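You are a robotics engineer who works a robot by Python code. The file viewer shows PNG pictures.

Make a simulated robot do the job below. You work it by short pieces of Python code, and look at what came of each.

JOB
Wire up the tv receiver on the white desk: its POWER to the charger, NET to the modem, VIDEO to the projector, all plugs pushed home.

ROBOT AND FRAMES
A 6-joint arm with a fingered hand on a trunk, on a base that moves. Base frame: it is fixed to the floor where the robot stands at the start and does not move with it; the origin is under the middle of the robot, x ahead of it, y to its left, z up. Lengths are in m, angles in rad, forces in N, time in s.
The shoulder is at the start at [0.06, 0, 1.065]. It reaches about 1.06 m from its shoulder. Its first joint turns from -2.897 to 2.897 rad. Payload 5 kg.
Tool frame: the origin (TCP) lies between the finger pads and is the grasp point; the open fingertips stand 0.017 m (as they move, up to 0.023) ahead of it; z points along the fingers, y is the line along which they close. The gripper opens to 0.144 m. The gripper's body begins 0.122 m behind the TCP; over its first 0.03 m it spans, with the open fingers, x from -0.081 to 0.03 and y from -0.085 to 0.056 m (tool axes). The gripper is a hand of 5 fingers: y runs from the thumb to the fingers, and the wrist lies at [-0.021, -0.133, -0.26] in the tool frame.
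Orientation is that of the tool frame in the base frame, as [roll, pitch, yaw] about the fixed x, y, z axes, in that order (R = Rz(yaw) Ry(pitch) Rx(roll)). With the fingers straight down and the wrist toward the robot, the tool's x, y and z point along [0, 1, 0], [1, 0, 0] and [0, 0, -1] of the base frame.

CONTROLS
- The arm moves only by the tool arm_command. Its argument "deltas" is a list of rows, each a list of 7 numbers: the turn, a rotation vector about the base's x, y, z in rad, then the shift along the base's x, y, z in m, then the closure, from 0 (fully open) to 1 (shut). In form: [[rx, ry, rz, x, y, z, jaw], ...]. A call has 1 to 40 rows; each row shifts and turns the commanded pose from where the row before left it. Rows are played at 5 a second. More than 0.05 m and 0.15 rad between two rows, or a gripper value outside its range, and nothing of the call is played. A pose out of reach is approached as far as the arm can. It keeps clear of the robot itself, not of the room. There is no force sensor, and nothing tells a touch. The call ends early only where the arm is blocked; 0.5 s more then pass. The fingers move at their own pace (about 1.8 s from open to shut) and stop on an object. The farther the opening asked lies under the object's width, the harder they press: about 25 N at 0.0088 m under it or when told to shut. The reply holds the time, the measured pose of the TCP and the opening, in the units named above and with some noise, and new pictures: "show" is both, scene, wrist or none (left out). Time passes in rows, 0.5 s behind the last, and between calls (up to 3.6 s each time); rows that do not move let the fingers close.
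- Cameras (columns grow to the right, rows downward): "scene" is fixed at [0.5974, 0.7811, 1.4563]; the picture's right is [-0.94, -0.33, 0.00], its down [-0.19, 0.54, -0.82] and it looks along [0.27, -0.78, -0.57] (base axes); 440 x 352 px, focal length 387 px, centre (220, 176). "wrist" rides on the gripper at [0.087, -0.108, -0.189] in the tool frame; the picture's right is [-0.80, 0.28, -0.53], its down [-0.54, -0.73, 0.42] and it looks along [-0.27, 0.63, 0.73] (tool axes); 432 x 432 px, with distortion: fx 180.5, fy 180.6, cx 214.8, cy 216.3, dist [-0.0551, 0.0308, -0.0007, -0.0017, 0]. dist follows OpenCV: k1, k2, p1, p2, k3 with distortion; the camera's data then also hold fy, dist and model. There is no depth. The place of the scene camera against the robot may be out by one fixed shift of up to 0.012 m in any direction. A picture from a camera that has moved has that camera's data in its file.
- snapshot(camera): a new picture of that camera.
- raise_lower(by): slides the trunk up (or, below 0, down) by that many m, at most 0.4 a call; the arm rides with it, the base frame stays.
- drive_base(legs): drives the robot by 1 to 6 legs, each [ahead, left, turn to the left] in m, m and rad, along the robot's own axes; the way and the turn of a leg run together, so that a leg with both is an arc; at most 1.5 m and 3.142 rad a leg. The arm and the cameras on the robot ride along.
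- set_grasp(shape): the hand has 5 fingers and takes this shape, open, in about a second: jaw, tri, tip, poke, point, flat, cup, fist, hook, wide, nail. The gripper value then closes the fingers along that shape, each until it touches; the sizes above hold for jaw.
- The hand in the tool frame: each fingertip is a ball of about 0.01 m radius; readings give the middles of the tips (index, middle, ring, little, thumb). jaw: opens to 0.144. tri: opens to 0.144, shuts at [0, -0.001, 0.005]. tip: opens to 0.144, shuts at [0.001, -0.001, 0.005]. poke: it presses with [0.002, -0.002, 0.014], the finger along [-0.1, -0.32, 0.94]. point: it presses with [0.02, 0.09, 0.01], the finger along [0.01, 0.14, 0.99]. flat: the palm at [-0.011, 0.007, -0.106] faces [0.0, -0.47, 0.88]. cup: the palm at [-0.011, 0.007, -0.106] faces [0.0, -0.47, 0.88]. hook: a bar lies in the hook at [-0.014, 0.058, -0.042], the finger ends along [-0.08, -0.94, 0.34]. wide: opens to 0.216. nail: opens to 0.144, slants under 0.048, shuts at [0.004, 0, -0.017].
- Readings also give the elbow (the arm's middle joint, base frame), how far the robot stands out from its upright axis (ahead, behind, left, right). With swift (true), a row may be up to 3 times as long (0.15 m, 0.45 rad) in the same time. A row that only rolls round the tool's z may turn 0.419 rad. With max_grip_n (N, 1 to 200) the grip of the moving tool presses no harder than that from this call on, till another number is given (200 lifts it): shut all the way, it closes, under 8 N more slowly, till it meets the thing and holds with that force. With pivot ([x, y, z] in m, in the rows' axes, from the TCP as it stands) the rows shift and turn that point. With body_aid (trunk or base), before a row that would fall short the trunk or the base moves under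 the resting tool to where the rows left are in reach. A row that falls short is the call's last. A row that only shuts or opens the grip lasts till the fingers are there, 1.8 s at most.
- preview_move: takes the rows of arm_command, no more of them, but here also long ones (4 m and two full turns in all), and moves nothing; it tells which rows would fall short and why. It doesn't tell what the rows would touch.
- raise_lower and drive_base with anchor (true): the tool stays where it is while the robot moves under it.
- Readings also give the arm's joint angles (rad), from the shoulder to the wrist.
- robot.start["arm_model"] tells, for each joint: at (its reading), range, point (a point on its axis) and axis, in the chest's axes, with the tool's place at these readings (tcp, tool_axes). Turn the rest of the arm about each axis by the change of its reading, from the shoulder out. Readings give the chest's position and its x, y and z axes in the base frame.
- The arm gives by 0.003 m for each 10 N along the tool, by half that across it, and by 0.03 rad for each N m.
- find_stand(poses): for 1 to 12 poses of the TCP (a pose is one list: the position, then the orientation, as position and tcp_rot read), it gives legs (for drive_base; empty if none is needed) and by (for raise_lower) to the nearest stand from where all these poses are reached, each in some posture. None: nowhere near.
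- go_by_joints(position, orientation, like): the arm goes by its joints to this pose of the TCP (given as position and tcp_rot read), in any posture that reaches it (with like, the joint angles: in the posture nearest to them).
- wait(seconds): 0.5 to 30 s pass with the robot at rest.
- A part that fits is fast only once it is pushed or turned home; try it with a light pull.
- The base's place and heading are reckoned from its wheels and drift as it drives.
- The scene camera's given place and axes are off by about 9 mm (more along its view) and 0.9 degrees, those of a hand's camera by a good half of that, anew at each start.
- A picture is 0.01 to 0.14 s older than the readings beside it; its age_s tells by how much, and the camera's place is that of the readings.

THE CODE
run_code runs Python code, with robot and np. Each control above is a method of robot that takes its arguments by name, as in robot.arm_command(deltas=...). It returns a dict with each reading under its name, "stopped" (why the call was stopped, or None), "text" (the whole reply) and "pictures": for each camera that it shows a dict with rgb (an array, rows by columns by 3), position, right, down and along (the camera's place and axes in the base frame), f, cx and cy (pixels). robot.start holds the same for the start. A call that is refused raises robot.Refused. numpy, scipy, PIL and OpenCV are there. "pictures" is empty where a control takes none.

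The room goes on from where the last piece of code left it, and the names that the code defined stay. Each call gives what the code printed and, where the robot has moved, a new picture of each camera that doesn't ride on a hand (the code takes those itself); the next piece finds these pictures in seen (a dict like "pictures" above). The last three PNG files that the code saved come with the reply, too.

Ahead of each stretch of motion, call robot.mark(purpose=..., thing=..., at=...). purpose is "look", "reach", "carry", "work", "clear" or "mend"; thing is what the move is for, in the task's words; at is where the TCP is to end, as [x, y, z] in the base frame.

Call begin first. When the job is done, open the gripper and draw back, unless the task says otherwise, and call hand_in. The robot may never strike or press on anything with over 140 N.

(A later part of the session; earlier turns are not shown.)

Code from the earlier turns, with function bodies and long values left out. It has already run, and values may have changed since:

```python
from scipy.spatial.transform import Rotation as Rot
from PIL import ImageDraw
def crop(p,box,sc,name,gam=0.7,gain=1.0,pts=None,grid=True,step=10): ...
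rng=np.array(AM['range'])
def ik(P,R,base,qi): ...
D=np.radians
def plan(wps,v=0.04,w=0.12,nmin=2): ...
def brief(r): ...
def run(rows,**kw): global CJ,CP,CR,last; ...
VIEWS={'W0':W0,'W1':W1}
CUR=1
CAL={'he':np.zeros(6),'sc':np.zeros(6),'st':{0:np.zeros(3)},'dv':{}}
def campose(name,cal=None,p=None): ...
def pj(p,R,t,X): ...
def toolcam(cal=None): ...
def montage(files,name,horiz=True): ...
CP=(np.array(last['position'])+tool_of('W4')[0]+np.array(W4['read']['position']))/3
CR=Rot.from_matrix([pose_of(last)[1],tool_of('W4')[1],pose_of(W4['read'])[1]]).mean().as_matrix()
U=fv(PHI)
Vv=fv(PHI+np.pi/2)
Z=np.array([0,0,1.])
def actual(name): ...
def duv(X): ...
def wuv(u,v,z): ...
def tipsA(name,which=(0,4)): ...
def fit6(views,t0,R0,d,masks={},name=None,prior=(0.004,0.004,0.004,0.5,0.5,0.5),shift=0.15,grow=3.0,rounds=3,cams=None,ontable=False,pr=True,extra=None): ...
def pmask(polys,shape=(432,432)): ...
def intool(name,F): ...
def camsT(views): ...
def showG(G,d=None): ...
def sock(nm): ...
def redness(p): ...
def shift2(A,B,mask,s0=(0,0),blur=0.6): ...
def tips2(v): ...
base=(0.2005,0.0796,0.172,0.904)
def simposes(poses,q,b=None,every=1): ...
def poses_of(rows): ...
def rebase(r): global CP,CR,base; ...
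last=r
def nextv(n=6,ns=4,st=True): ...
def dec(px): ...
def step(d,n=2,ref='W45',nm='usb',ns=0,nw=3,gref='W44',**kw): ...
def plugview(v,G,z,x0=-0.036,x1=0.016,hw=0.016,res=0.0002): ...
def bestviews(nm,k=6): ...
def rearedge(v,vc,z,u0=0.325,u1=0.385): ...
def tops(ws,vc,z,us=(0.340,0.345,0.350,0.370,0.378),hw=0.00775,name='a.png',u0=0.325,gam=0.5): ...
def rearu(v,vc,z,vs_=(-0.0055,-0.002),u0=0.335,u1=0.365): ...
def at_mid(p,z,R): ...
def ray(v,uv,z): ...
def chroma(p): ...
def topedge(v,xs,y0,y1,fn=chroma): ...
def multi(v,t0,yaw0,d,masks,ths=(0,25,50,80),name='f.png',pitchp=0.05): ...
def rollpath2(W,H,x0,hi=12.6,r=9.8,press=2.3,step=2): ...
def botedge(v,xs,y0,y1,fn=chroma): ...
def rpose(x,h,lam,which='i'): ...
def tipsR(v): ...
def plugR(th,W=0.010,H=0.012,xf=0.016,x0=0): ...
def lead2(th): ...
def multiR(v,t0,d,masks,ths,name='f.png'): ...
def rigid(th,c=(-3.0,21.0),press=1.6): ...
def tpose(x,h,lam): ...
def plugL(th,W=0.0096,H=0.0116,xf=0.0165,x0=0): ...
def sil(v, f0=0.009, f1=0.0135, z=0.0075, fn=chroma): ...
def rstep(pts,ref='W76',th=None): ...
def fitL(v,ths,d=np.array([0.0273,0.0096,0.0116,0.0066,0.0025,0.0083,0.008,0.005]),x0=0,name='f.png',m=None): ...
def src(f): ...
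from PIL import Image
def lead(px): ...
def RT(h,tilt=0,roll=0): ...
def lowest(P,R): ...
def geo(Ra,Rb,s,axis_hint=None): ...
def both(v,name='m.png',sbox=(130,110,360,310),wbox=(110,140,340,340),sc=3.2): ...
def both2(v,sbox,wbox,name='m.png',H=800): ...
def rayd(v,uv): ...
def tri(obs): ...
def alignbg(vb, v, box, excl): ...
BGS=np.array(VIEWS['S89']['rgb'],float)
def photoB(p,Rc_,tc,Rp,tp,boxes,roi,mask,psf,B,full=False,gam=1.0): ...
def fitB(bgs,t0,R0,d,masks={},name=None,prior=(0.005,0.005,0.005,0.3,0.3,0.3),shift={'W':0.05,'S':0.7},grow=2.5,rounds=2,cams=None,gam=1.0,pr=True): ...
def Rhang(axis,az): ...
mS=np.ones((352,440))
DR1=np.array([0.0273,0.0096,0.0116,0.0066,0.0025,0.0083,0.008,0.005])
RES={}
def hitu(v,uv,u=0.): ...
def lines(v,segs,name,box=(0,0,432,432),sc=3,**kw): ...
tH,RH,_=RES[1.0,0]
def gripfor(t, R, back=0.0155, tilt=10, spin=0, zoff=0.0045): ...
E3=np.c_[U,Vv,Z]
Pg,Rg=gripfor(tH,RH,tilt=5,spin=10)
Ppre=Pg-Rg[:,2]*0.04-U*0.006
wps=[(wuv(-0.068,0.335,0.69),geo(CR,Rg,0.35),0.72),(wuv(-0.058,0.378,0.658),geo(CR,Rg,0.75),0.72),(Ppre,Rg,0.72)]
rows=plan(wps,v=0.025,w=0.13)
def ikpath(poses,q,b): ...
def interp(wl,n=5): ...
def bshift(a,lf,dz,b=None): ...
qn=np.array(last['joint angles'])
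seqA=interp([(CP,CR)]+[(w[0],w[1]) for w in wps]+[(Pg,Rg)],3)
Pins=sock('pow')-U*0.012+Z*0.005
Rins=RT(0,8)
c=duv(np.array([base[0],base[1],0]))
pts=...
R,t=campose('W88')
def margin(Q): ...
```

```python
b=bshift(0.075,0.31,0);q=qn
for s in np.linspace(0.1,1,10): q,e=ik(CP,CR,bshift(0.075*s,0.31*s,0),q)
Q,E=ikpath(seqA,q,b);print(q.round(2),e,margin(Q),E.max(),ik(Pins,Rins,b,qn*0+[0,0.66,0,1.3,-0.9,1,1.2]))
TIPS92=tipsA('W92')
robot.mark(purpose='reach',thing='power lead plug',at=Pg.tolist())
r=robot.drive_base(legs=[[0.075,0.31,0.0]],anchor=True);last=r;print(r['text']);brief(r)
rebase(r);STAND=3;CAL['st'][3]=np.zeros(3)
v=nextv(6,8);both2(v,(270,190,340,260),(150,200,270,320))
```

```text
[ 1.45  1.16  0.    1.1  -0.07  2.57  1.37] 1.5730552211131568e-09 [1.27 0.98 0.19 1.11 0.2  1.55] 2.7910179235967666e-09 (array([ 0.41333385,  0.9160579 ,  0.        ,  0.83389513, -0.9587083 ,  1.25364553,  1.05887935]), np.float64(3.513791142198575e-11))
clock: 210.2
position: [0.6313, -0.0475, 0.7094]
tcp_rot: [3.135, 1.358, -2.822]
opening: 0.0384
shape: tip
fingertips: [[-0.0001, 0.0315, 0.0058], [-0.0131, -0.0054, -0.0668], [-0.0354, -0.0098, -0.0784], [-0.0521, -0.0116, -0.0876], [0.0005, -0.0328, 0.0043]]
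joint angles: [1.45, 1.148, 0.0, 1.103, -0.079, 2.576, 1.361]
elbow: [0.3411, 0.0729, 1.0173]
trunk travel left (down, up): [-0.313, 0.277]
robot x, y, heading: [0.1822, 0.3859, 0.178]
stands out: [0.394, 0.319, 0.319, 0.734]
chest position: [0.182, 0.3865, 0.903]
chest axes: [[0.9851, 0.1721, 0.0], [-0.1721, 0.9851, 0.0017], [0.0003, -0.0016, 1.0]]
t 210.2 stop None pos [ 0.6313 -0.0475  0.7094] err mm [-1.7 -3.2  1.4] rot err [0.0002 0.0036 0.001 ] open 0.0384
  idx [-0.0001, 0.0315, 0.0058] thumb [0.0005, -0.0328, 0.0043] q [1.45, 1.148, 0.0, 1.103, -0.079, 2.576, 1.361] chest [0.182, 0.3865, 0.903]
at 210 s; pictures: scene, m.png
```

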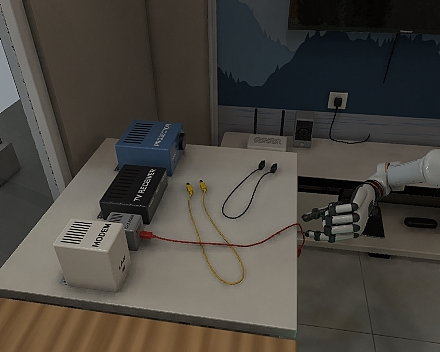

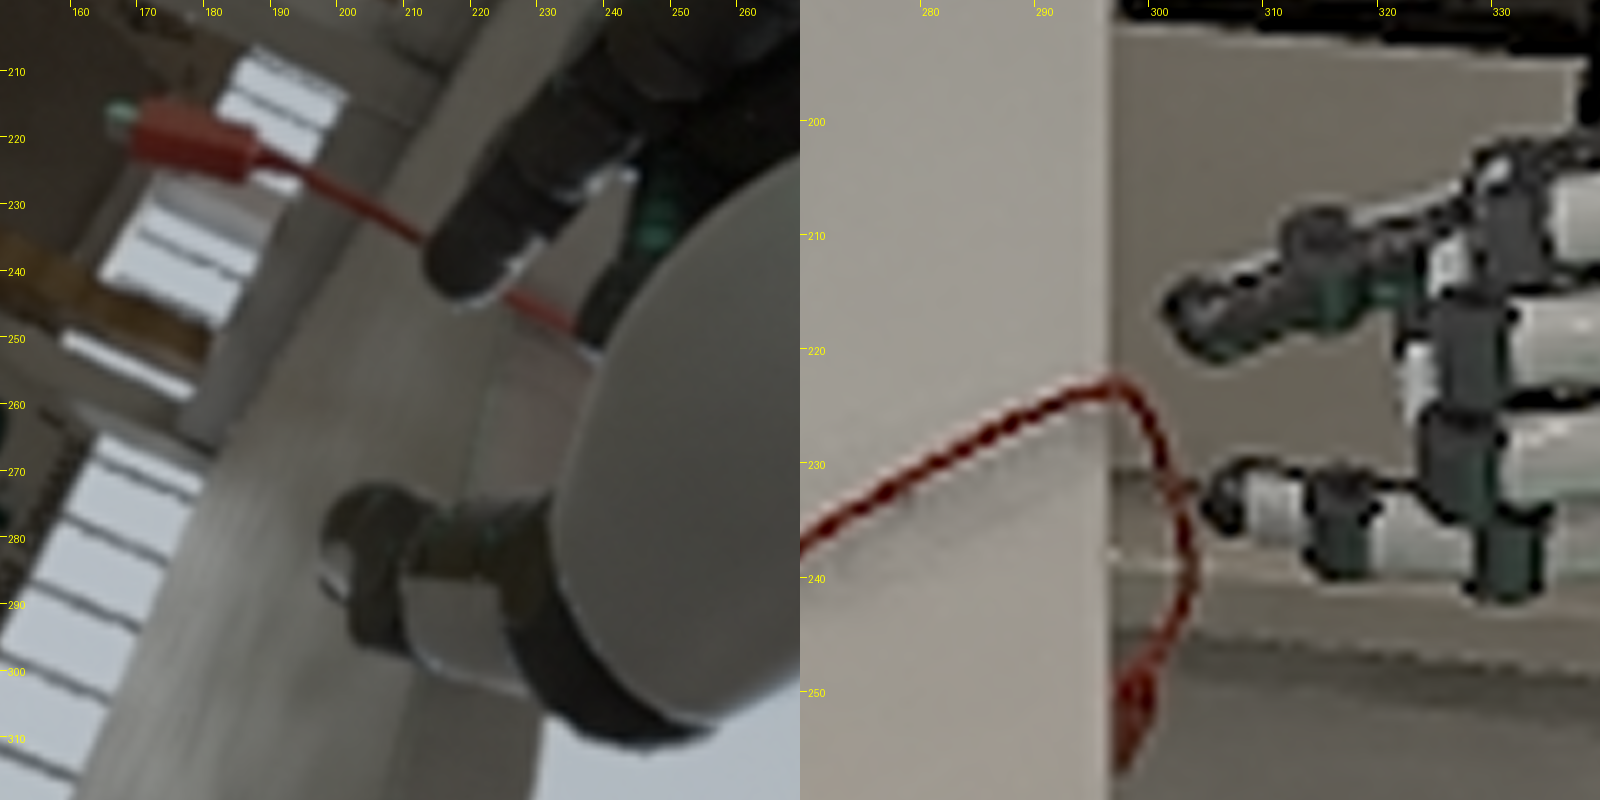

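```python
for n in ['reframe','loc','BA','measure']: print(src(globals()[n]))
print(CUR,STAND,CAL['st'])
ex=pmask([[(162,211),(192,215),(230,235),(230,260),(190,232),(162,228)]])
BGW3=alignbg('W89','W93',(150,195,200,248),ex)
res=[]
for az in (7,-25,40,80):
    R0=Rhang([0.18,-0.1,-1],D(az));res.append(fitB({'W93':BGW3,'S93':BGS},tH+Vv*0.008,R0,DR1,masks={'S93':mS},prior=(0.005,0.005,0.005,0.15,0.3,0.3),name='f%d.png'%len(res)))
montage(['f0.png','f1.png'],'m1.png');montage(['f2.png','f3.png'],'m2.png')
```

```text
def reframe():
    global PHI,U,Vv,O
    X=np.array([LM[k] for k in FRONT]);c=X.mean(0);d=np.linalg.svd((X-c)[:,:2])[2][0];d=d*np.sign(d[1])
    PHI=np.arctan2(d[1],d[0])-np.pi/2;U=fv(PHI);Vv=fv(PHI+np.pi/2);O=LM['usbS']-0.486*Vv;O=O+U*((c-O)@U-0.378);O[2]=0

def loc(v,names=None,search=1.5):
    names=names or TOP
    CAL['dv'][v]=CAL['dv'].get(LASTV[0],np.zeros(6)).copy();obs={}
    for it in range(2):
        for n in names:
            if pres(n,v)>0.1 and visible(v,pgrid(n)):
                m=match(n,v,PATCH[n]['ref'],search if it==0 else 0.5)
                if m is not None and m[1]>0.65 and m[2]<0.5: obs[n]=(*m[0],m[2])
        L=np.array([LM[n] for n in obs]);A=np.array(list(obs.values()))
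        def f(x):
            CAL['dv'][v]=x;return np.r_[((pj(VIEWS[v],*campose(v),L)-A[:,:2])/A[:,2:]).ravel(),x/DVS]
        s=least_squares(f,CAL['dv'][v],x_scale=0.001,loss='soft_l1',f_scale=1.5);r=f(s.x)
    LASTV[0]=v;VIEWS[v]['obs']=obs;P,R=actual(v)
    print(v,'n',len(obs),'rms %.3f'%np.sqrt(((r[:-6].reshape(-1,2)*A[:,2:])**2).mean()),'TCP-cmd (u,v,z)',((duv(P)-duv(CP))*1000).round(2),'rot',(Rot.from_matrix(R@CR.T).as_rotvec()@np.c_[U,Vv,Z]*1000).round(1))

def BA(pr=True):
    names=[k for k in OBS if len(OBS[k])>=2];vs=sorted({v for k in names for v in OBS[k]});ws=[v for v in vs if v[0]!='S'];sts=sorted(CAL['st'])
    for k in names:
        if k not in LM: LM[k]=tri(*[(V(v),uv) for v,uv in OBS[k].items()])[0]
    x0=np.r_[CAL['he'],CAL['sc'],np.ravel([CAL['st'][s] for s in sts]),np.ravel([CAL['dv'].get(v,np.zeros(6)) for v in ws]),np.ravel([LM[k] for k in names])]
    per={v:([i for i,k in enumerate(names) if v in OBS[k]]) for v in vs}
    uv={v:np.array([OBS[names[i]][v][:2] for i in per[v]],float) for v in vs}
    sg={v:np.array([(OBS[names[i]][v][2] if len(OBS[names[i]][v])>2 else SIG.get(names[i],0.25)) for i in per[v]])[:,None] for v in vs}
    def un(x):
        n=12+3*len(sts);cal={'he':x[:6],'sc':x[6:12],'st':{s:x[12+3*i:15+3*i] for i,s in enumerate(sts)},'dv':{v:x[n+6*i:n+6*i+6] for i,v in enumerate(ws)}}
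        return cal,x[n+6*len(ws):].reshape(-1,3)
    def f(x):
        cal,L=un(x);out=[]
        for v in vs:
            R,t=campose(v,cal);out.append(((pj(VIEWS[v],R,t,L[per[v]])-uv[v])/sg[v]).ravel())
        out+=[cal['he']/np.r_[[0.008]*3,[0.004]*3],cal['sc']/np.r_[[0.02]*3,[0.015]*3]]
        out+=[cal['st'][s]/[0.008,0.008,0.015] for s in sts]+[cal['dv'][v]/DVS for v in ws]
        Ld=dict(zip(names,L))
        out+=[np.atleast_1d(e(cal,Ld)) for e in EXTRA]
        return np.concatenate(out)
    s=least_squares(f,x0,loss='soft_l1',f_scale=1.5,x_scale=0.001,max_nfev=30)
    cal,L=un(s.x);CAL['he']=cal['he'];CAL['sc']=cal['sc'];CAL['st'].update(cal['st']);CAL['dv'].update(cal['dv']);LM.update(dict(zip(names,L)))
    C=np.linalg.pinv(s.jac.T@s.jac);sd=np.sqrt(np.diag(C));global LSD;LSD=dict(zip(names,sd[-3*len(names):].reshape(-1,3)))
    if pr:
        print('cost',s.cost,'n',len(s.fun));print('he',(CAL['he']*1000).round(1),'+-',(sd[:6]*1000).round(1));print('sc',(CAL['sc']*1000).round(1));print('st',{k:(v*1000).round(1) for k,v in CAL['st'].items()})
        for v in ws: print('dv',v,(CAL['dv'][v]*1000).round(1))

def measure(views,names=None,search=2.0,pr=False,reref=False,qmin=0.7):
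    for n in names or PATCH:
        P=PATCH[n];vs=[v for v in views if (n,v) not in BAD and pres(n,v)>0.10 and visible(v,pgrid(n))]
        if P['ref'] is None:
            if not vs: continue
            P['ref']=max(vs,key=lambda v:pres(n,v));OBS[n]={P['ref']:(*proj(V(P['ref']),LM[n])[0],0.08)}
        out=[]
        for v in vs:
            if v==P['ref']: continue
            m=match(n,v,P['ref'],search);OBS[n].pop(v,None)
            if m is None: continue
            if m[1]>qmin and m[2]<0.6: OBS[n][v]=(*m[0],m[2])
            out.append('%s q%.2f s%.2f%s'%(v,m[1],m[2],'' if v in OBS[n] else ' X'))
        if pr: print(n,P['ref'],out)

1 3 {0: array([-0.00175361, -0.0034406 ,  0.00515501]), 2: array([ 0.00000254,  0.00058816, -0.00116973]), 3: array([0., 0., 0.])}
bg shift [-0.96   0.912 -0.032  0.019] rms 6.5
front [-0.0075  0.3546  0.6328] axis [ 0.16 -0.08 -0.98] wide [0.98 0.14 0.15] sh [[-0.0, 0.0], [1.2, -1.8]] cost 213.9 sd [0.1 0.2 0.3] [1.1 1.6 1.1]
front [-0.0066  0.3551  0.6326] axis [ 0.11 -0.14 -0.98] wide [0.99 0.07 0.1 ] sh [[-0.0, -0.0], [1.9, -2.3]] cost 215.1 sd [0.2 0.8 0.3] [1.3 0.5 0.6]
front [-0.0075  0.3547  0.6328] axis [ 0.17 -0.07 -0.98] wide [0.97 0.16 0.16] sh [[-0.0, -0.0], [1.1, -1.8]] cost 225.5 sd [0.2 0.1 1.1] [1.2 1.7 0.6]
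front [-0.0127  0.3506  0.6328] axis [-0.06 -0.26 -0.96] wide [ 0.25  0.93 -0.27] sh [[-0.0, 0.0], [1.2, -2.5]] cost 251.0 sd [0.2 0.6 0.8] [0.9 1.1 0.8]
at 210 s; pictures: m1.png, m2.png
```

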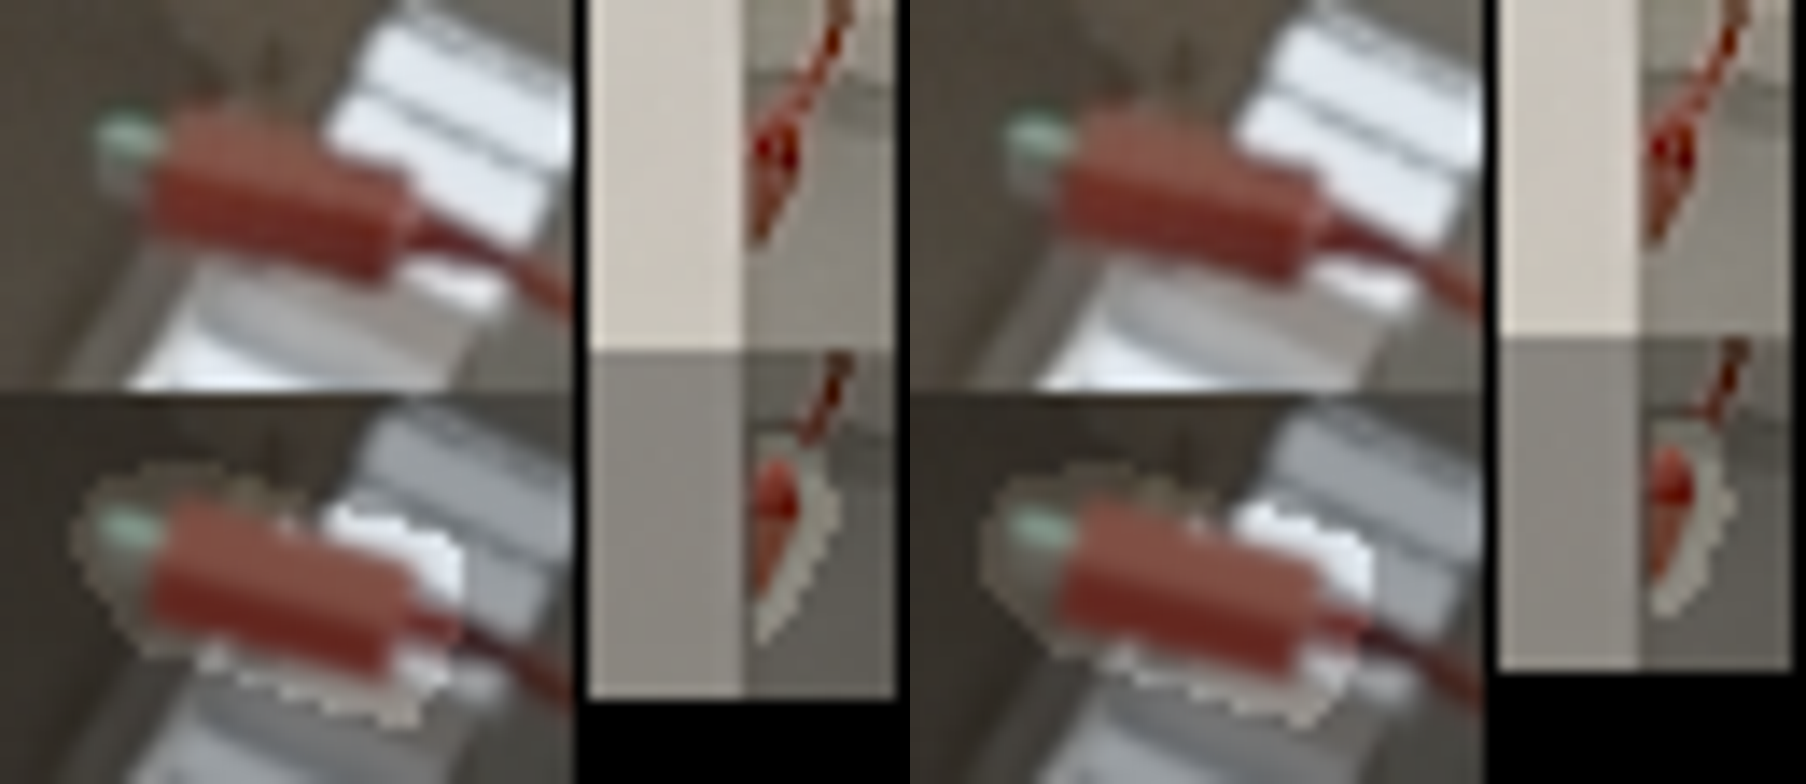

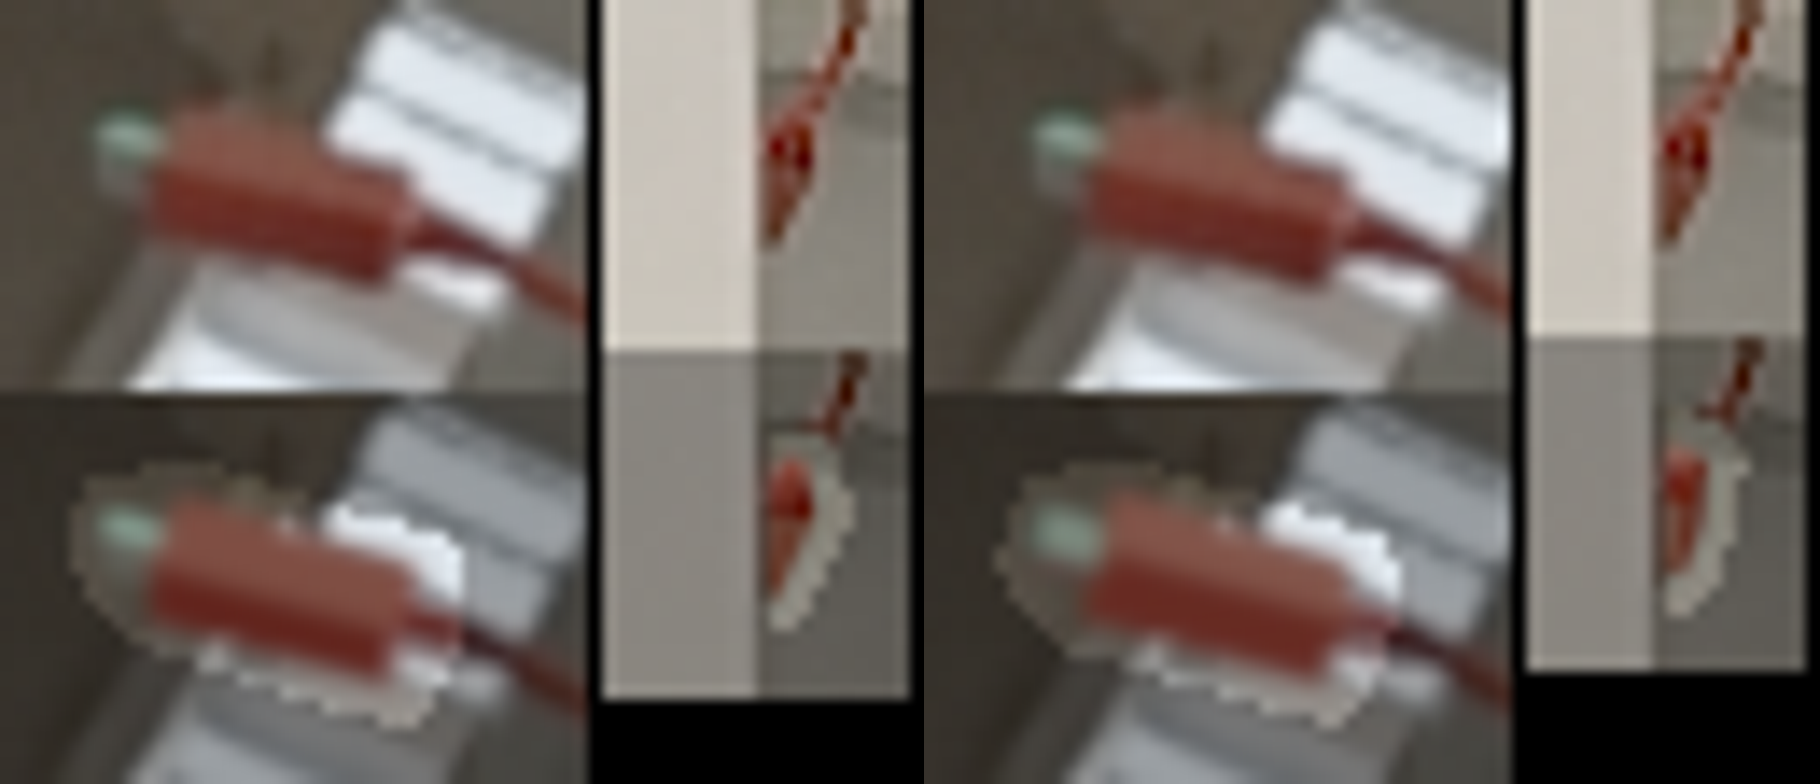

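```python
tH,RH,_=res[0]
Pg,Rg=gripfor(tH,RH,tilt=5,spin=8);Ppre=Pg-Rg[:,2]*0.035-U*0.003-Z*0.002
print(duv(Pg),(Rg.T@E3).round(2))
wps=[(wuv(-0.066,0.338,0.688),geo(CR,Rg,0.35),0.72),(wuv(-0.054,0.385,0.653),geo(CR,Rg,0.78),0.72),(Ppre,Rg,0.72)]
rows=plan(wps,v=0.025,w=0.13);print(len(rows));qq=simposes(poses_of(rows),np.array(last['joint angles']),every=3)
for P,R in poses_of(rows):
    a=[duv(P+R@np.array(p)) for p in [(0,0.0315,0.006),(0,-0.033,0.004),(-0.072,0.045,-0.06),(-0.082,0.045,-0.1)]];print(np.array(a).round(3).tolist())
pv=robot.preview_move(deltas=rows);print(pv['text'])
```

```text
[-0.0107647   0.36037933  0.64848585] [[ 0.14  0.   -0.99]
 [ 0.95  0.28  0.13]
 [ 0.27 -0.96  0.04]]
13
   [-0.045  0.306  0.707] [1.47 1.1  0.   1.21 0.04 2.45 1.41] 0.0
   [-0.066  0.332  0.692] [1.57 0.92 0.   1.72 0.51 2.04 1.43] 0.0
   [-0.061  0.36   0.671] [1.58 0.88 0.   2.09 0.94 1.88 1.2 ] 0.0
   [-0.054  0.386  0.652] [1.44 0.96 0.   2.34 1.32 2.1  0.77] 0.0
   [-0.023  0.394  0.645] [1.03 1.06 0.   2.39 1.66 2.6  0.46] 0.0
[[-0.042, 0.338, 0.706], [-0.039, 0.274, 0.706], [-0.093, 0.348, 0.79], [-0.13, 0.345, 0.807]]
[[-0.047, 0.346, 0.701], [-0.052, 0.282, 0.702], [-0.099, 0.362, 0.784], [-0.137, 0.364, 0.8]]
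[[-0.051, 0.354, 0.696], [-0.063, 0.29, 0.697], [-0.103, 0.376, 0.777], [-0.14, 0.382, 0.793]]
[[-0.051, 0.361, 0.691], [-0.071, 0.299, 0.692], [-0.102, 0.39, 0.771], [-0.139, 0.4, 0.786]]
[[-0.048, 0.367, 0.686], [-0.075, 0.309, 0.686], [-0.097, 0.402, 0.764], [-0.133, 0.417, 0.778]]
[[-0.043, 0.374, 0.679], [-0.076, 0.319, 0.678], [-0.089, 0.415, 0.756], [-0.123, 0.434, 0.769]]
[[-0.038, 0.381, 0.672], [-0.078, 0.331, 0.67], [-0.081, 0.428, 0.748], [-0.113, 0.451, 0.76]]
[[-0.033, 0.388, 0.665], [-0.079, 0.343, 0.662], [-0.072, 0.44, 0.739], [-0.101, 0.467, 0.751]]
[[-0.028, 0.394, 0.659], [-0.079, 0.354, 0.655], [-0.063, 0.45, 0.732], [-0.089, 0.48, 0.743]]
[[-0.024, 0.398, 0.655], [-0.079, 0.365, 0.65], [-0.054, 0.458, 0.727], [-0.076, 0.491, 0.737]]
[[-0.014, 0.399, 0.652], [-0.073, 0.372, 0.646], [-0.038, 0.462, 0.724], [-0.057, 0.498, 0.733]]
[[0.001, 0.398, 0.65], [-0.06, 0.378, 0.642], [-0.018, 0.464, 0.721], [-0.032, 0.502, 0.73]]
[[0.008, 0.397, 0.65], [-0.054, 0.381, 0.641], [-0.007, 0.464, 0.72], [-0.019, 0.503, 0.729]]
every row is in reach
fingertips at the last pose, as now bent (base frame): [[0.661, 0.054, 0.65], [0.595, 0.103, 0.655], [0.583, 0.111, 0.675], [0.574, 0.118, 0.692], [0.605, 0.028, 0.641]]
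at 210 s; pictures: scene
```

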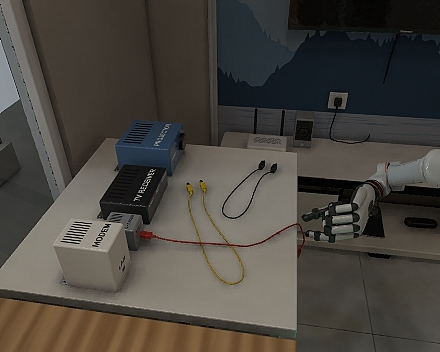

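```python
robot.mark(purpose='reach',thing='power lead plug',at=Pg.tolist())
run(rows)
v=nextv(8,8);both2(v,(270,210,340,280),(160,200,260,300))
```

```text
t 213.4 stop None pos [0.6305 0.0456 0.645 ] err mm [-0.5 -0.3 -0.2] rot err [ 0.0006 -0.0001 -0.0007] open 0.0384
  idx [-0.0001, 0.0315, 0.0058] thumb [0.0005, -0.0328, 0.0043] q [1.042, 1.063, 0.0, 2.395, 1.646, 2.594, 0.464] chest [0.1817, 0.3888, 0.9033]
at 213 s; pictures: scene, m.png
```

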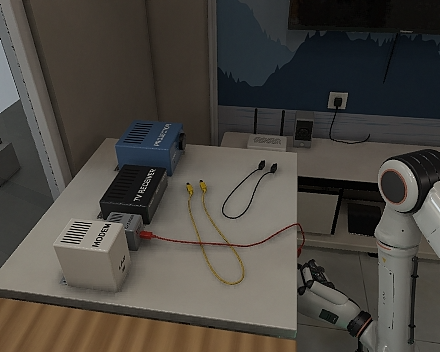

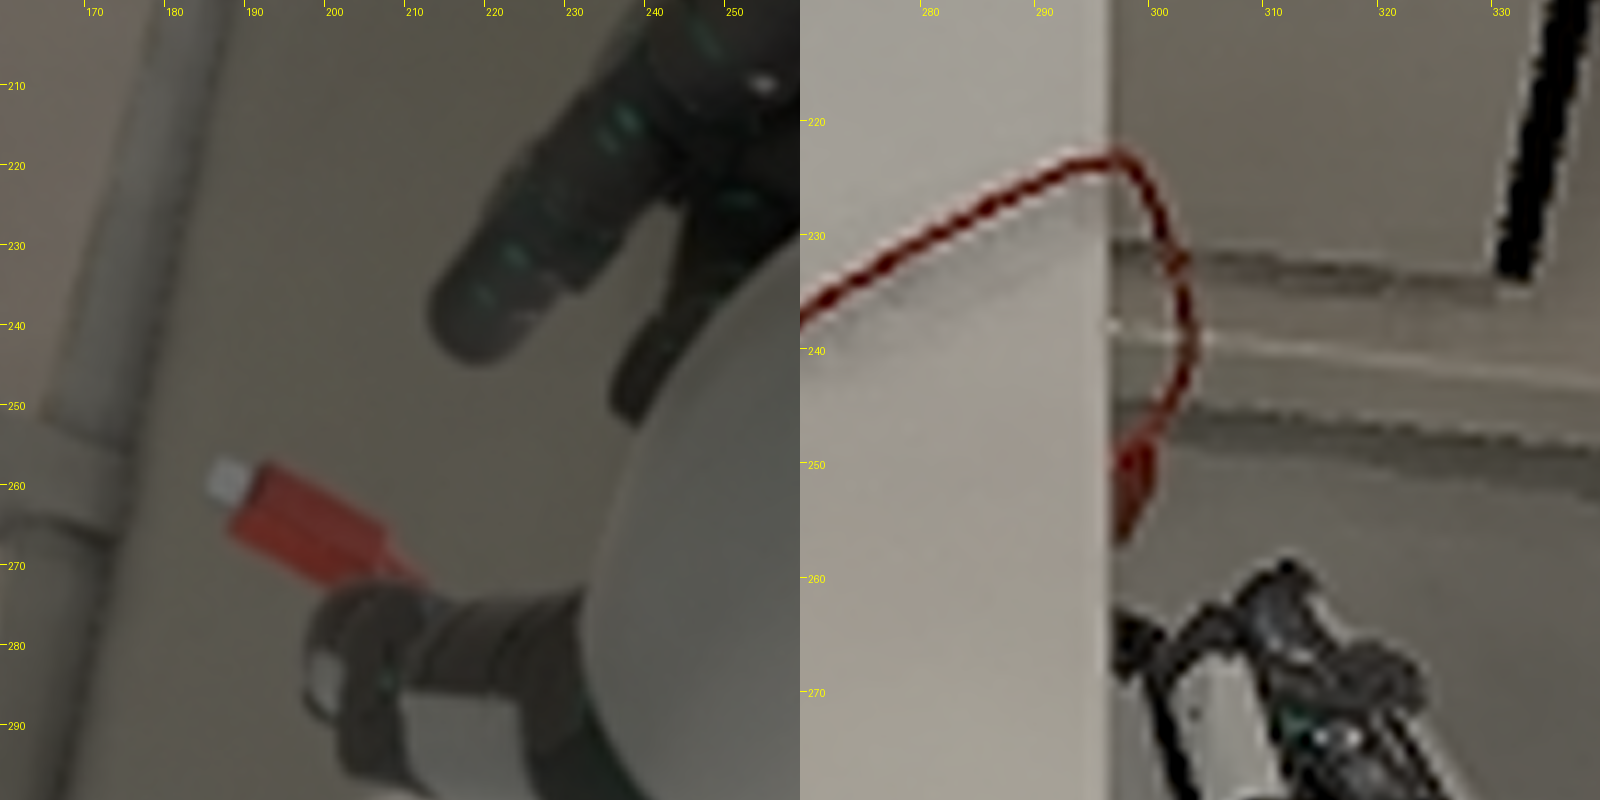

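```python
print(shift2(redness(VIEWS['S93']),redness(VIEWS['S94']),pmask([[(0,0),(440,0),(440,235),(0,235)],[(0,260),(440,260),(440,352),(0,352)],[(0,0),(297,0),(297,352),(0,352)],[(306,0),(440,0),(440,352),(306,352)]],(352,440))))
m94=pmask([[(195,280),(198,272.5),(203,270),(210,270),(220,272),(220,290),(195,290)]])
o1=fitB({'W94':None,'S94':BGS},tH,RH,DR1,masks={'S94':mS,'W94':m94},name='f0.png',shift={'W':0.05,'S':1.0});showG(intool('W94',o1))
o2=fitB({'W94':None,'W93':BGW3},tH,RH,DR1,masks={'S94':mS,'W94':m94},name='f1.png',shift={'W':0.15,'S':1.0});showG(intool('W94',o2))
o3=fitB({'W94':None},tH,RH,DR1,masks={'S94':mS,'W94':m94},prior=(0.02,0.02,0.02,0.3,0.3,0.3),shift={'W':0.02,'S':1.0});showG(intool('W94',o3))
tp=tipsA('W94');pts=pj(VIEWS['S94'],*campose('S94'),tp);print(pts)
crop(VIEWS['S94'],(285,240,330,285),16,'b.png',gam=0.7,step=5,pts=pts);montage(['f0.png','f1.png'],'m1.png')
```

```text
(array([ 0.  , -0.04]), np.float64(0.996))
front [-0.0117  0.3495  0.6341] axis [ 0.21 -0.07 -0.97] wide [ 0.97 -0.07  0.22] sh [[0.0, -0.0], [-0.8, 0.3]] cost 56.7 sd [0.3 1.1 0.7] [3.  0.7 1. ]
G front mm [13.65 -2.24 45.42] axis [0.995 0.051 0.088] wide [-0.079  0.937  0.341]
front [-0.0092  0.3511  0.6331] axis [ 0.14 -0.18 -0.97] wide [ 0.89 -0.4   0.2 ] sh [[-0.2, 0.1], [0.0, -0.1]] cost 429.9 sd [0.2 0.2 0.2] [0.9 0.3 0.4]
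G front mm [14.98  0.41 44.52] axis [ 0.983 -0.047  0.179] wide [-0.079  0.766  0.638]
front [-0.0093  0.3469  0.635 ] axis [ 0.26 -0.12 -0.96] wide [ 0.95 -0.15  0.28] sh [[0.0, 0.0]] cost 54.9 sd [0.5 1.8 1.1] [3.4 1.4 1.7]
G front mm [13.12 -0.59 48.68] axis [0.985 0.085 0.151] wide [-0.141  0.902  0.408]
[[289.49596617 264.01703249]
 [312.22271265 264.45752022]]
at 213 s; pictures: b.png
```

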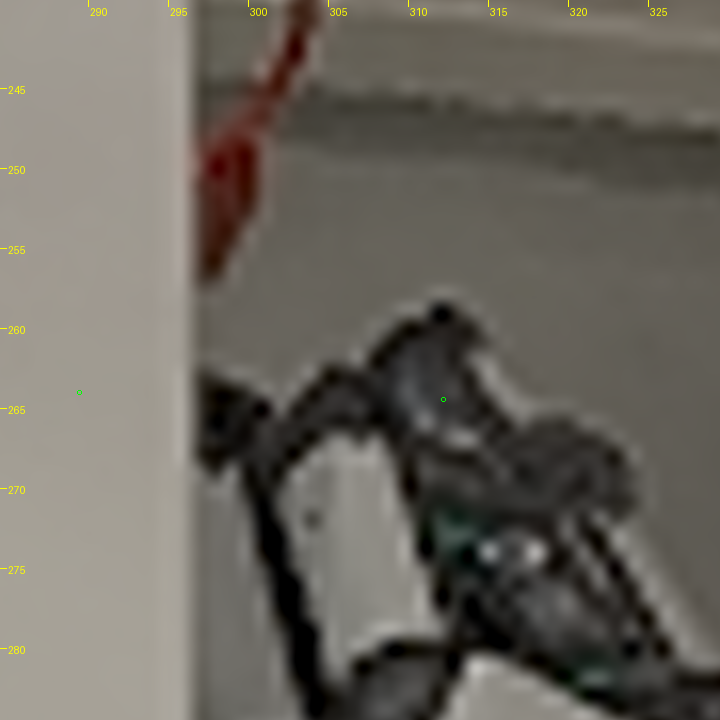

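```python
def showhand(n,pts,box,name,sc=8):
    s='S%d'%n;Rs,ts=camsT([s])[s];uv=pj(VIEWS[s],Rs,ts,np.array(pts));crop(VIEWS[s],box,sc,name,gam=0.6,step=10,pts=uv)
    im=Image.open(name);d=ImageDraw.Draw(im)
    for i,(a,b) in enumerate(uv): d.text(((a-box[0]+0.5)*sc+4,(b-box[1]+0.5)*sc-4),str(i),fill=(0,255,0))
    im.save(name);print(s,'view dir in tool',(-ts/np.linalg.norm(ts)).round(2))
pts=[(-0.082,0.045,-0.1),(-0.072,0.045,-0.06),(-0.082,0,-0.12),(-0.052,-0.011,-0.088),(-0.035,-0.01,-0.078),(-0.012,-0.005,-0.067),(0,0.0315,0.006),(0,-0.033,0.004),(-0.082,-0.03,-0.15)]
showhand(93,pts,(295,170,385,260),'a.png');showhand(94,pts,(285,250,375,340),'b.png');montage(['a.png','b.png'],'m1.png')
showhand(87,pts,(240,100,330,190),'a.png');showhand(88,pts,(295,140,385,230),'b.png');montage(['a.png','b.png'],'m2.png')
```

```text
S93 view dir in tool [ 0.69 -0.72 -0.06]
S94 view dir in tool [ 0.72 -0.36  0.6 ]
S87 view dir in tool [ 0.9   0.39 -0.2 ]
S88 view dir in tool [ 0.81 -0.57 -0.11]
at 213 s; pictures: m1.png, m2.png
```

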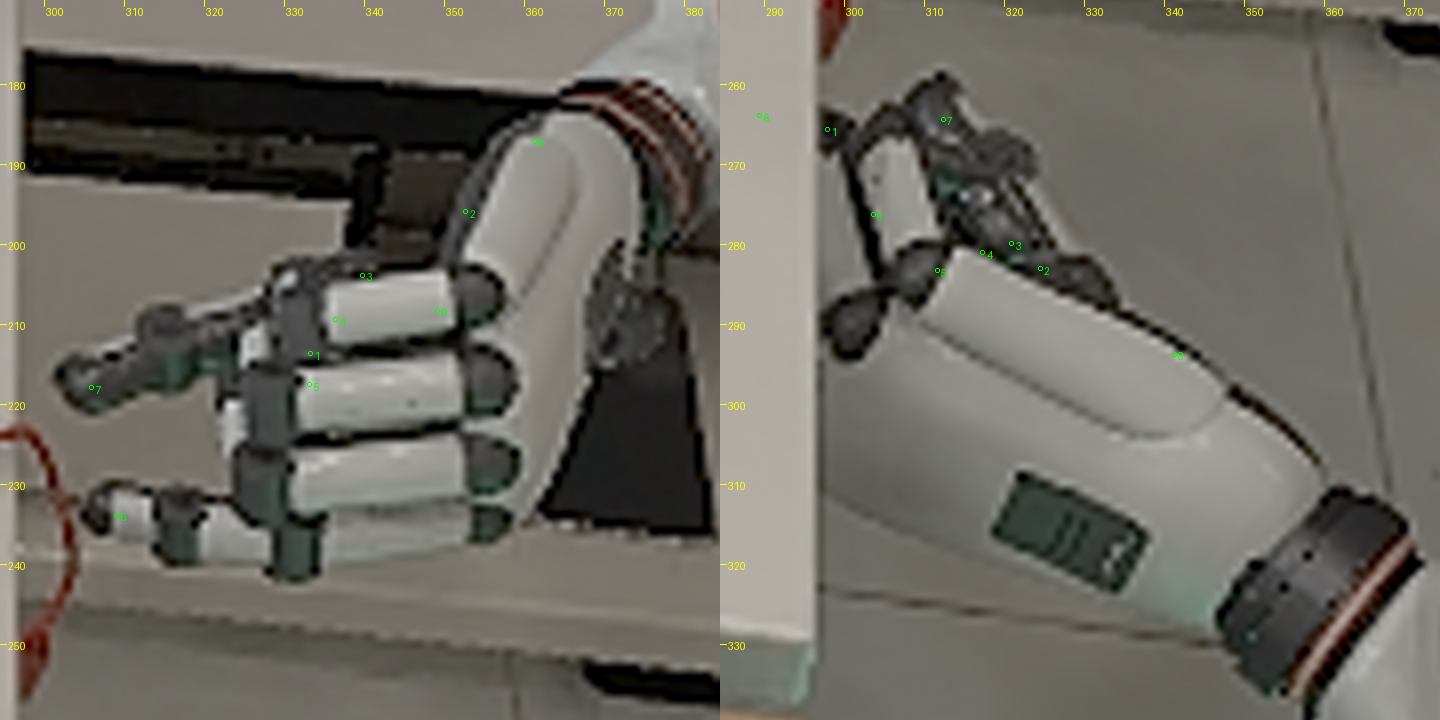

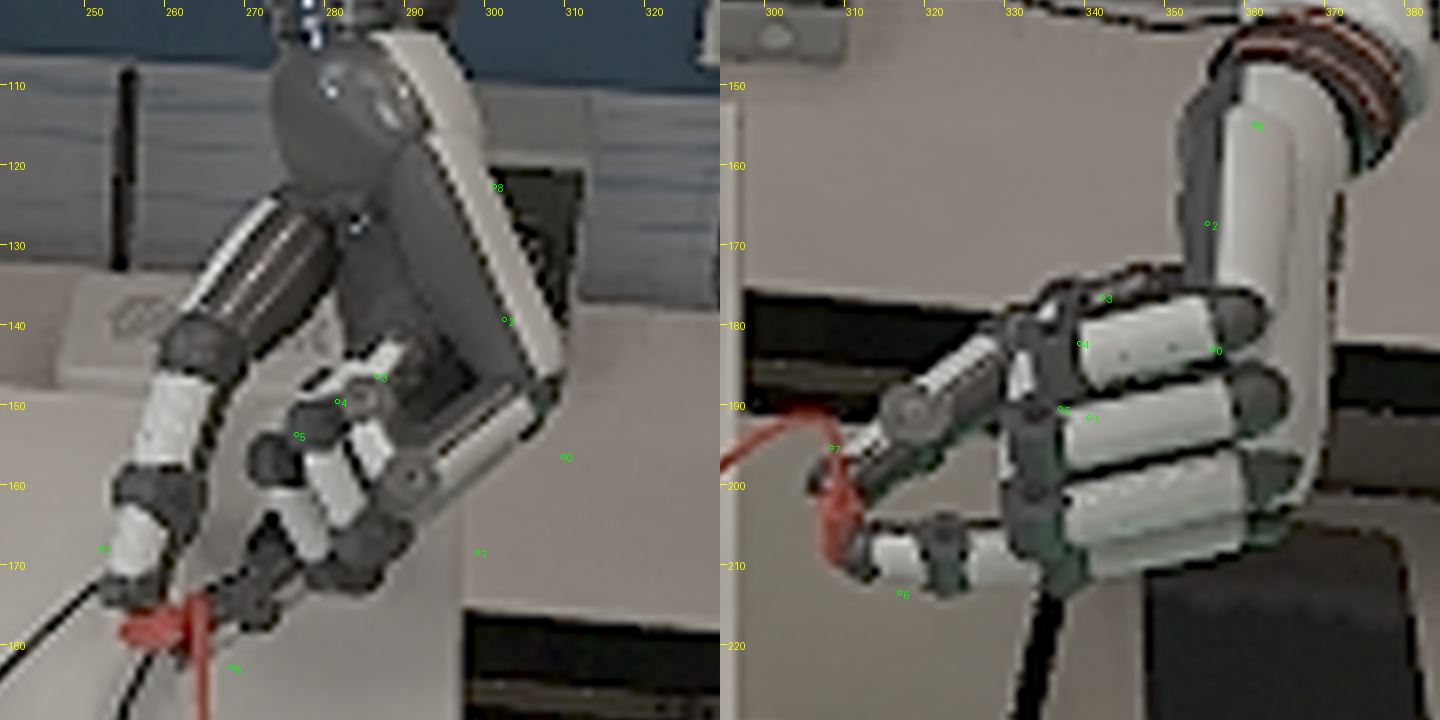

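```python
def triT(obs):
    A=np.zeros((3,3));b=np.zeros(3);rs=[]
    for n,uv in obs:
        s='S%d'%n;Rs,ts=camsT([s])[s];p=VIEWS[s];d=Rs@np.r_[(np.array(uv)-[p['cx'],p['cy']])/p['f'],1];d/=np.linalg.norm(d);rs.append((ts,d))
        M=np.eye(3)-np.outer(d,d);A+=M;b+=M@ts
    X=np.linalg.solve(A,b);return X,[round(float(np.linalg.norm(np.cross(X-t,d)))*1000,1) for t,d in rs]
KN={'lPIP':[(93,(332,208)),(87,(290.5,159)),(94,(305.5,266)),(88,(336,183))],'lMCP':[(93,(354,206)),(87,(306,149)),(94,(309.5,284)),(88,(359,179.5))],
'rPIP':[(93,(328.5,220)),(88,(333,193.5)),(87,(287,167)),(94,(298,266))],'rMCP':[(93,(355.5,217)),(88,(361.5,189.5)),(94,(300.5,290))],'mPIP':[(93,(327,229.5)),(88,(333,203)),(87,(283,171))]}
KP={}
for k,o in KN.items(): KP[k],e=triT(o);print(k,KP[k].round(3),e)
KP['palm']=np.array([-0.07,0.0,-0.125])
tH,RH,_=o1
Rw=Rhang(RH[:,0]@E3,D(-2));tW=(o1[0]+o2[0])/2
for sp,tl in [(0,8),(0,4),(3,5),(6,5),(3,8)]:
    Pg,Rg=gripfor(tW,Rw,back=0.016,tilt=tl,spin=sp);print(sp,tl,duv(Pg).round(3),{k:(duv(Pg+Rg@p)[[0,2]]+0.012).round(3).tolist() for k,p in KP.items()})
    print('    ',ik(Pg,Rg,base,np.array(last['joint angles'])))
```

```text
lPIP [-0.068  0.017 -0.062] [1.1, 6.2, 8.2, 3.5]
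lMCP [-0.071  0.03  -0.114] [2.7, 2.1, 1.7, 0.3]
rPIP [-0.047  0.03  -0.046] [6.1, 5.2, 4.5, 6.1]
rMCP [-0.05   0.047 -0.113] [1.4, 1.8, 1.7]
mPIP [-0.018  0.036 -0.041] [4.4, 4.8, 1.1]
0 8 [-0.013  0.356  0.65 ] {'lPIP': [0.001, 0.736], 'lMCP': [0.013, 0.746], 'rPIP': [0.018, 0.718], 'rMCP': [0.034, 0.729], 'mPIP': [0.031, 0.69], 'palm': [-0.016, 0.739]}
     (array([0.77365982, 0.96795577, 0.        , 2.35595002, 2.47282303, 2.29592497, 0.97874535]), np.float64(9.285772950164851e-14))
0 4 [-0.013  0.356  0.65 ] {'lPIP': [0.002, 0.732], 'lMCP': [0.015, 0.738], 'rPIP': [0.019, 0.714], 'rMCP': [0.036, 0.721], 'mPIP': [0.031, 0.687], 'palm': [-0.014, 0.731]}
     (array([0.7581516 , 1.02691663, 0.        , 2.31663671, 2.41034503, 2.42898697, 0.85438354]), np.float64(5.675935620211595e-13))
3 5 [-0.013  0.356  0.65 ] {'lPIP': [-0.002, 0.732], 'lMCP': [0.009, 0.739], 'rPIP': [0.017, 0.714], 'rMCP': [0.03, 0.721], 'mPIP': [0.029, 0.687], 'palm': [-0.02, 0.732]}
     (array([0.81426518, 1.02182178, 0.        , 2.33167032, 2.28605473, 2.44057896, 0.82411976]), np.float64(2.0902786491602646e-15))
6 5 [-0.014  0.356  0.65 ] {'lPIP': [-0.005, 0.731], 'lMCP': [0.003, 0.738], 'rPIP': [0.014, 0.714], 'rMCP': [0.024, 0.72], 'mPIP': [0.027, 0.687], 'palm': [-0.027, 0.73]}
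     (array([0.86901075, 1.03046142, 0.        , 2.33318768, 2.14846922, 2.47423381, 0.76495465]), np.float64(1.2818691831771659e-09))
3 8 [-0.014  0.356  0.65 ] {'lPIP': [-0.002, 0.735], 'lMCP': [0.008, 0.745], 'rPIP': [0.016, 0.717], 'rMCP': [0.029, 0.727], 'mPIP': [0.029, 0.69], 'palm': [-0.022, 0.738]}
     (array([0.82618746, 0.97723654, 0.        , 2.36055531, 2.33906593, 2.33551941, 0.9239795 ]), np.float64(1.3925189568156754e-09))
at 213 s; pictures: none, as the robot has not moved
```

```python
def cmd_for(v,Pt,Rt):
    # commanded pose that brings the seen tool pose of view v to (Pt,Rt)
    P,R=actual(v);return CP+(Pt-P),(Rt@R.T)@CR
Pg,Rg=gripfor(tW,Rw,back=0.016,tilt=5.5,spin=7,zoff=0.0045);Pg=Pg-U*0.001
Pc,Rc_=cmd_for('W94',Pg,Rg)
print(duv(Pc),{k:duv(Pg+Rg@p)[[0,2]].round(3).tolist() for k,p in KP.items()})
rows=plan([(Pc,Rc_,0.85)],v=0.01,w=0.06);print(len(rows));simposes(poses_of(rows),np.array(last['joint angles']),every=2)
robot.mark(purpose='reach',thing='power lead plug',at=Pc.tolist())
run(rows)
v=nextv(8,8);both2(v,(280,225,330,275),(180,225,240,285))
```

```text
[-0.0143573   0.35618218  0.64876971] {'lPIP': [-0.019, 0.72], 'lMCP': [-0.012, 0.726], 'rPIP': [0.0, 0.702], 'rMCP': [0.009, 0.708], 'mPIP': [0.013, 0.675], 'palm': [-0.042, 0.719]}
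5
   [-0.022  0.389  0.646] [1.01 1.06 0.   2.39 1.71 2.59 0.49] 0.0
   [-0.018  0.37   0.647] [0.94 1.04 0.   2.36 1.93 2.54 0.64] 0.0
   [-0.014  0.356  0.649] [0.89 1.03 0.   2.34 2.11 2.47 0.76] 0.0
t 214.9 stop None pos [0.6475 0.0109 0.6497] err mm [0.7 0.6 0.9] rot err [ 0.0023 -0.0001  0.0018] open 0.0256
  idx [0.001, 0.0198, 0.0054] thumb [-0.0006, -0.0218, 0.0043] q [0.897, 1.026, 0.0, 2.34, 2.091, 2.471, 0.756] chest [0.1819, 0.3889, 0.9033]
at 215 s; pictures: scene, m.png
```

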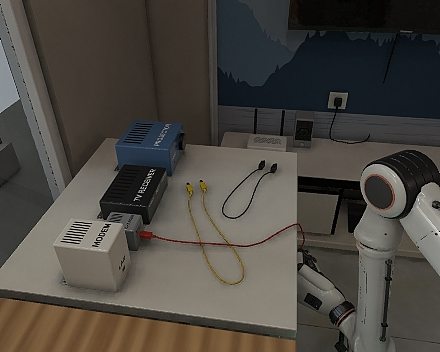

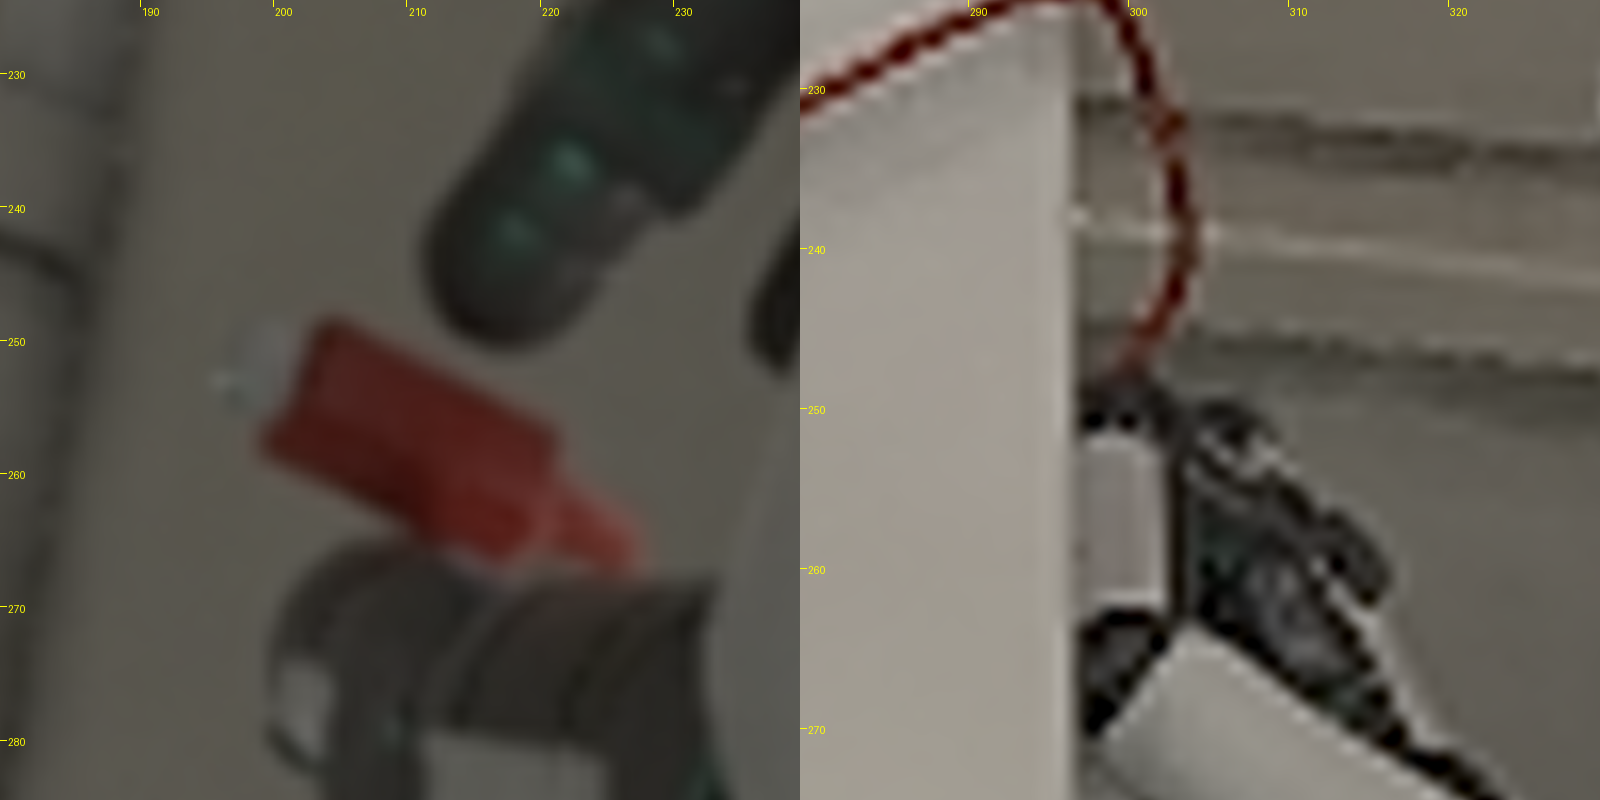

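```python
m95=pmask([[(197,272),(200,266),(205,263),(211,263),(216,266),(235,266),(235,290),(197,290)],[(209,238),(210,247),(213,251),(218,252.5),(223,250),(228,243),(228,235)]])
for sh,vs in [(0.02,{'W95':None}),(0.15,{'W95':None,'W94':None}),(0.15,{'W95':None,'W94':None,'W93':BGW3})]:
    o=fitB(vs,tW,Rw,DR1,masks={'W95':m95,'W94':m94},prior=(0.01,0.01,0.01,0.3,0.3,0.3),shift={'W':sh,'S':1.0},name='f%d.png'%len(vs));G=intool('W95',o);showG(G)
    print('   axis at pinch',((G[0]-G[1][:,0]*G[0][0]/G[1][0,0])*1000).round(2))
montage(['f1.png','f2.png','f3.png'],'m.png')
```

```text
front [-0.0089  0.3456  0.635 ] axis [ 0.13  0.05 -0.99] wide [0.99 0.06 0.13] sh [[0.0, -0.0]] cost 124.3 sd [0.6 1.7 1.2] [2.4 0.9 1.5]
G front mm [15.4  -0.78 10.18] axis [ 0.997 -0.071 -0.027] wide [0.072 0.996 0.047]
   axis at pinch [ 0.    0.32 10.59]
front [-0.0077  0.3441  0.6361] axis [ 0.15 -0.   -0.99] wide [0.99 0.03 0.15] sh [[-0.2, 0.1], [0.4, -0.0]] cost 174.4 sd [0.3 0.7 0.5] [2.1 0.7 1. ]
G front mm [14.49  0.41 11.82] axis [ 0.998 -0.05   0.023] wide [0.048 0.996 0.08 ]
   axis at pinch [ 0.    1.15 11.49]
front [-0.0119  0.3504  0.6327] axis [ 0.19 -0.05 -0.98] wide [0.97 0.16 0.18] sh [[-0.8, -0.4], [0.2, 0.4], [0.4, -0.0]] cost 428.7 sd [0.1 0.2 0.2] [0.9 0.3 0.3]
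G front mm [17.19 -3.68  5.05] axis [ 0.997 -0.019  0.077] wide [ 0.024  0.998 -0.058]
   axis at pinch [ 0.   -3.35  3.72]
at 215 s; pictures: none, as the robot has not moved
```

```python
mp=pmask([[(200,270),(203,263),(207,259.5),(213,256.5),(217,258),(221,259.5),(235,259),(235,290),(200,290)],[(207,240),(207,250),(210,253),(214,255.5),(218,256),(222,252),(228,245),(228,235)]])
for vv in ['W86','W87','W89','W85']:
    Rq=Rot.from_euler('xyz',[180,-12,0],degrees=True).as_matrix()
    Rq=Rot.from_rotvec([0,-D(15),0]).as_matrix()@np.diag([1,-1,-1.])
    o=fit6([vv],np.array([0.014,-0.001,0.014]),Rq,DR1,masks={vv:mp},cams={vv:toolcam()},shift=0.02,prior=(0.01,0.01,0.01,0.3,0.3,0.3),name='f%s.png'%vv[-1],pr=False);showG(o)
    print('   axis at pinch',((o[0]-o[1][:,0]*o[0][0]/o[1][0,0])*1000).round(2),round(o[2],1),VIEWS[vv]['read']['fingertips'][0],VIEWS[vv]['read']['fingertips'][4])
montage(['f6.png','f7.png','f9.png','f5.png'],'m.png')
o=fitB({'W95':None},tW,Rw,DR1,masks={'W95':m95},prior=(0.01,0.01,0.01,0.3,0.3,0.3),shift={'W':0.02},name='f.png')
```

```text
G front mm [16.66 -4.14  6.16] axis [0.992 0.057 0.116] wide [ 0.119 -0.053 -0.991]
   axis at pinch [ 0.   -5.1   4.21] 50.0 [0.0024, 0.0132, 0.0059] [-0.0002, -0.0146, 0.0042]
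G front mm [13.45  1.81 17.33] axis [0.993 0.039 0.115] wide [ 0.113  0.059 -0.992]
   axis at pinch [ 0.    1.28 15.77] 96.8 [0.0024, 0.0132, 0.0059] [0.0018, -0.0153, 0.0041]
G front mm [13.41  1.4  16.72] axis [0.997 0.011 0.076] wide [ 0.075  0.088 -0.993]
   axis at pinch [ 0.    1.26 15.69] 16.8 [0.0024, 0.0132, 0.0059] [0.0002, -0.0147, 0.0041]
G front mm [13.36  0.23 14.84] axis [0.978 0.083 0.193] wide [ 0.204 -0.161 -0.966]
   axis at pinch [ 0.  -0.9 12.2] 28.6 [0.0024, 0.0132, 0.0059] [-0.0002, -0.0146, 0.0042]
front [-0.0089  0.3456  0.635 ] axis [ 0.13  0.05 -0.99] wide [0.99 0.06 0.13] sh [[0.0, -0.0]] cost 124.3 sd [0.6 1.7 1.2] [2.4 0.9 1.5]
at 215 s; pictures: f.png
```

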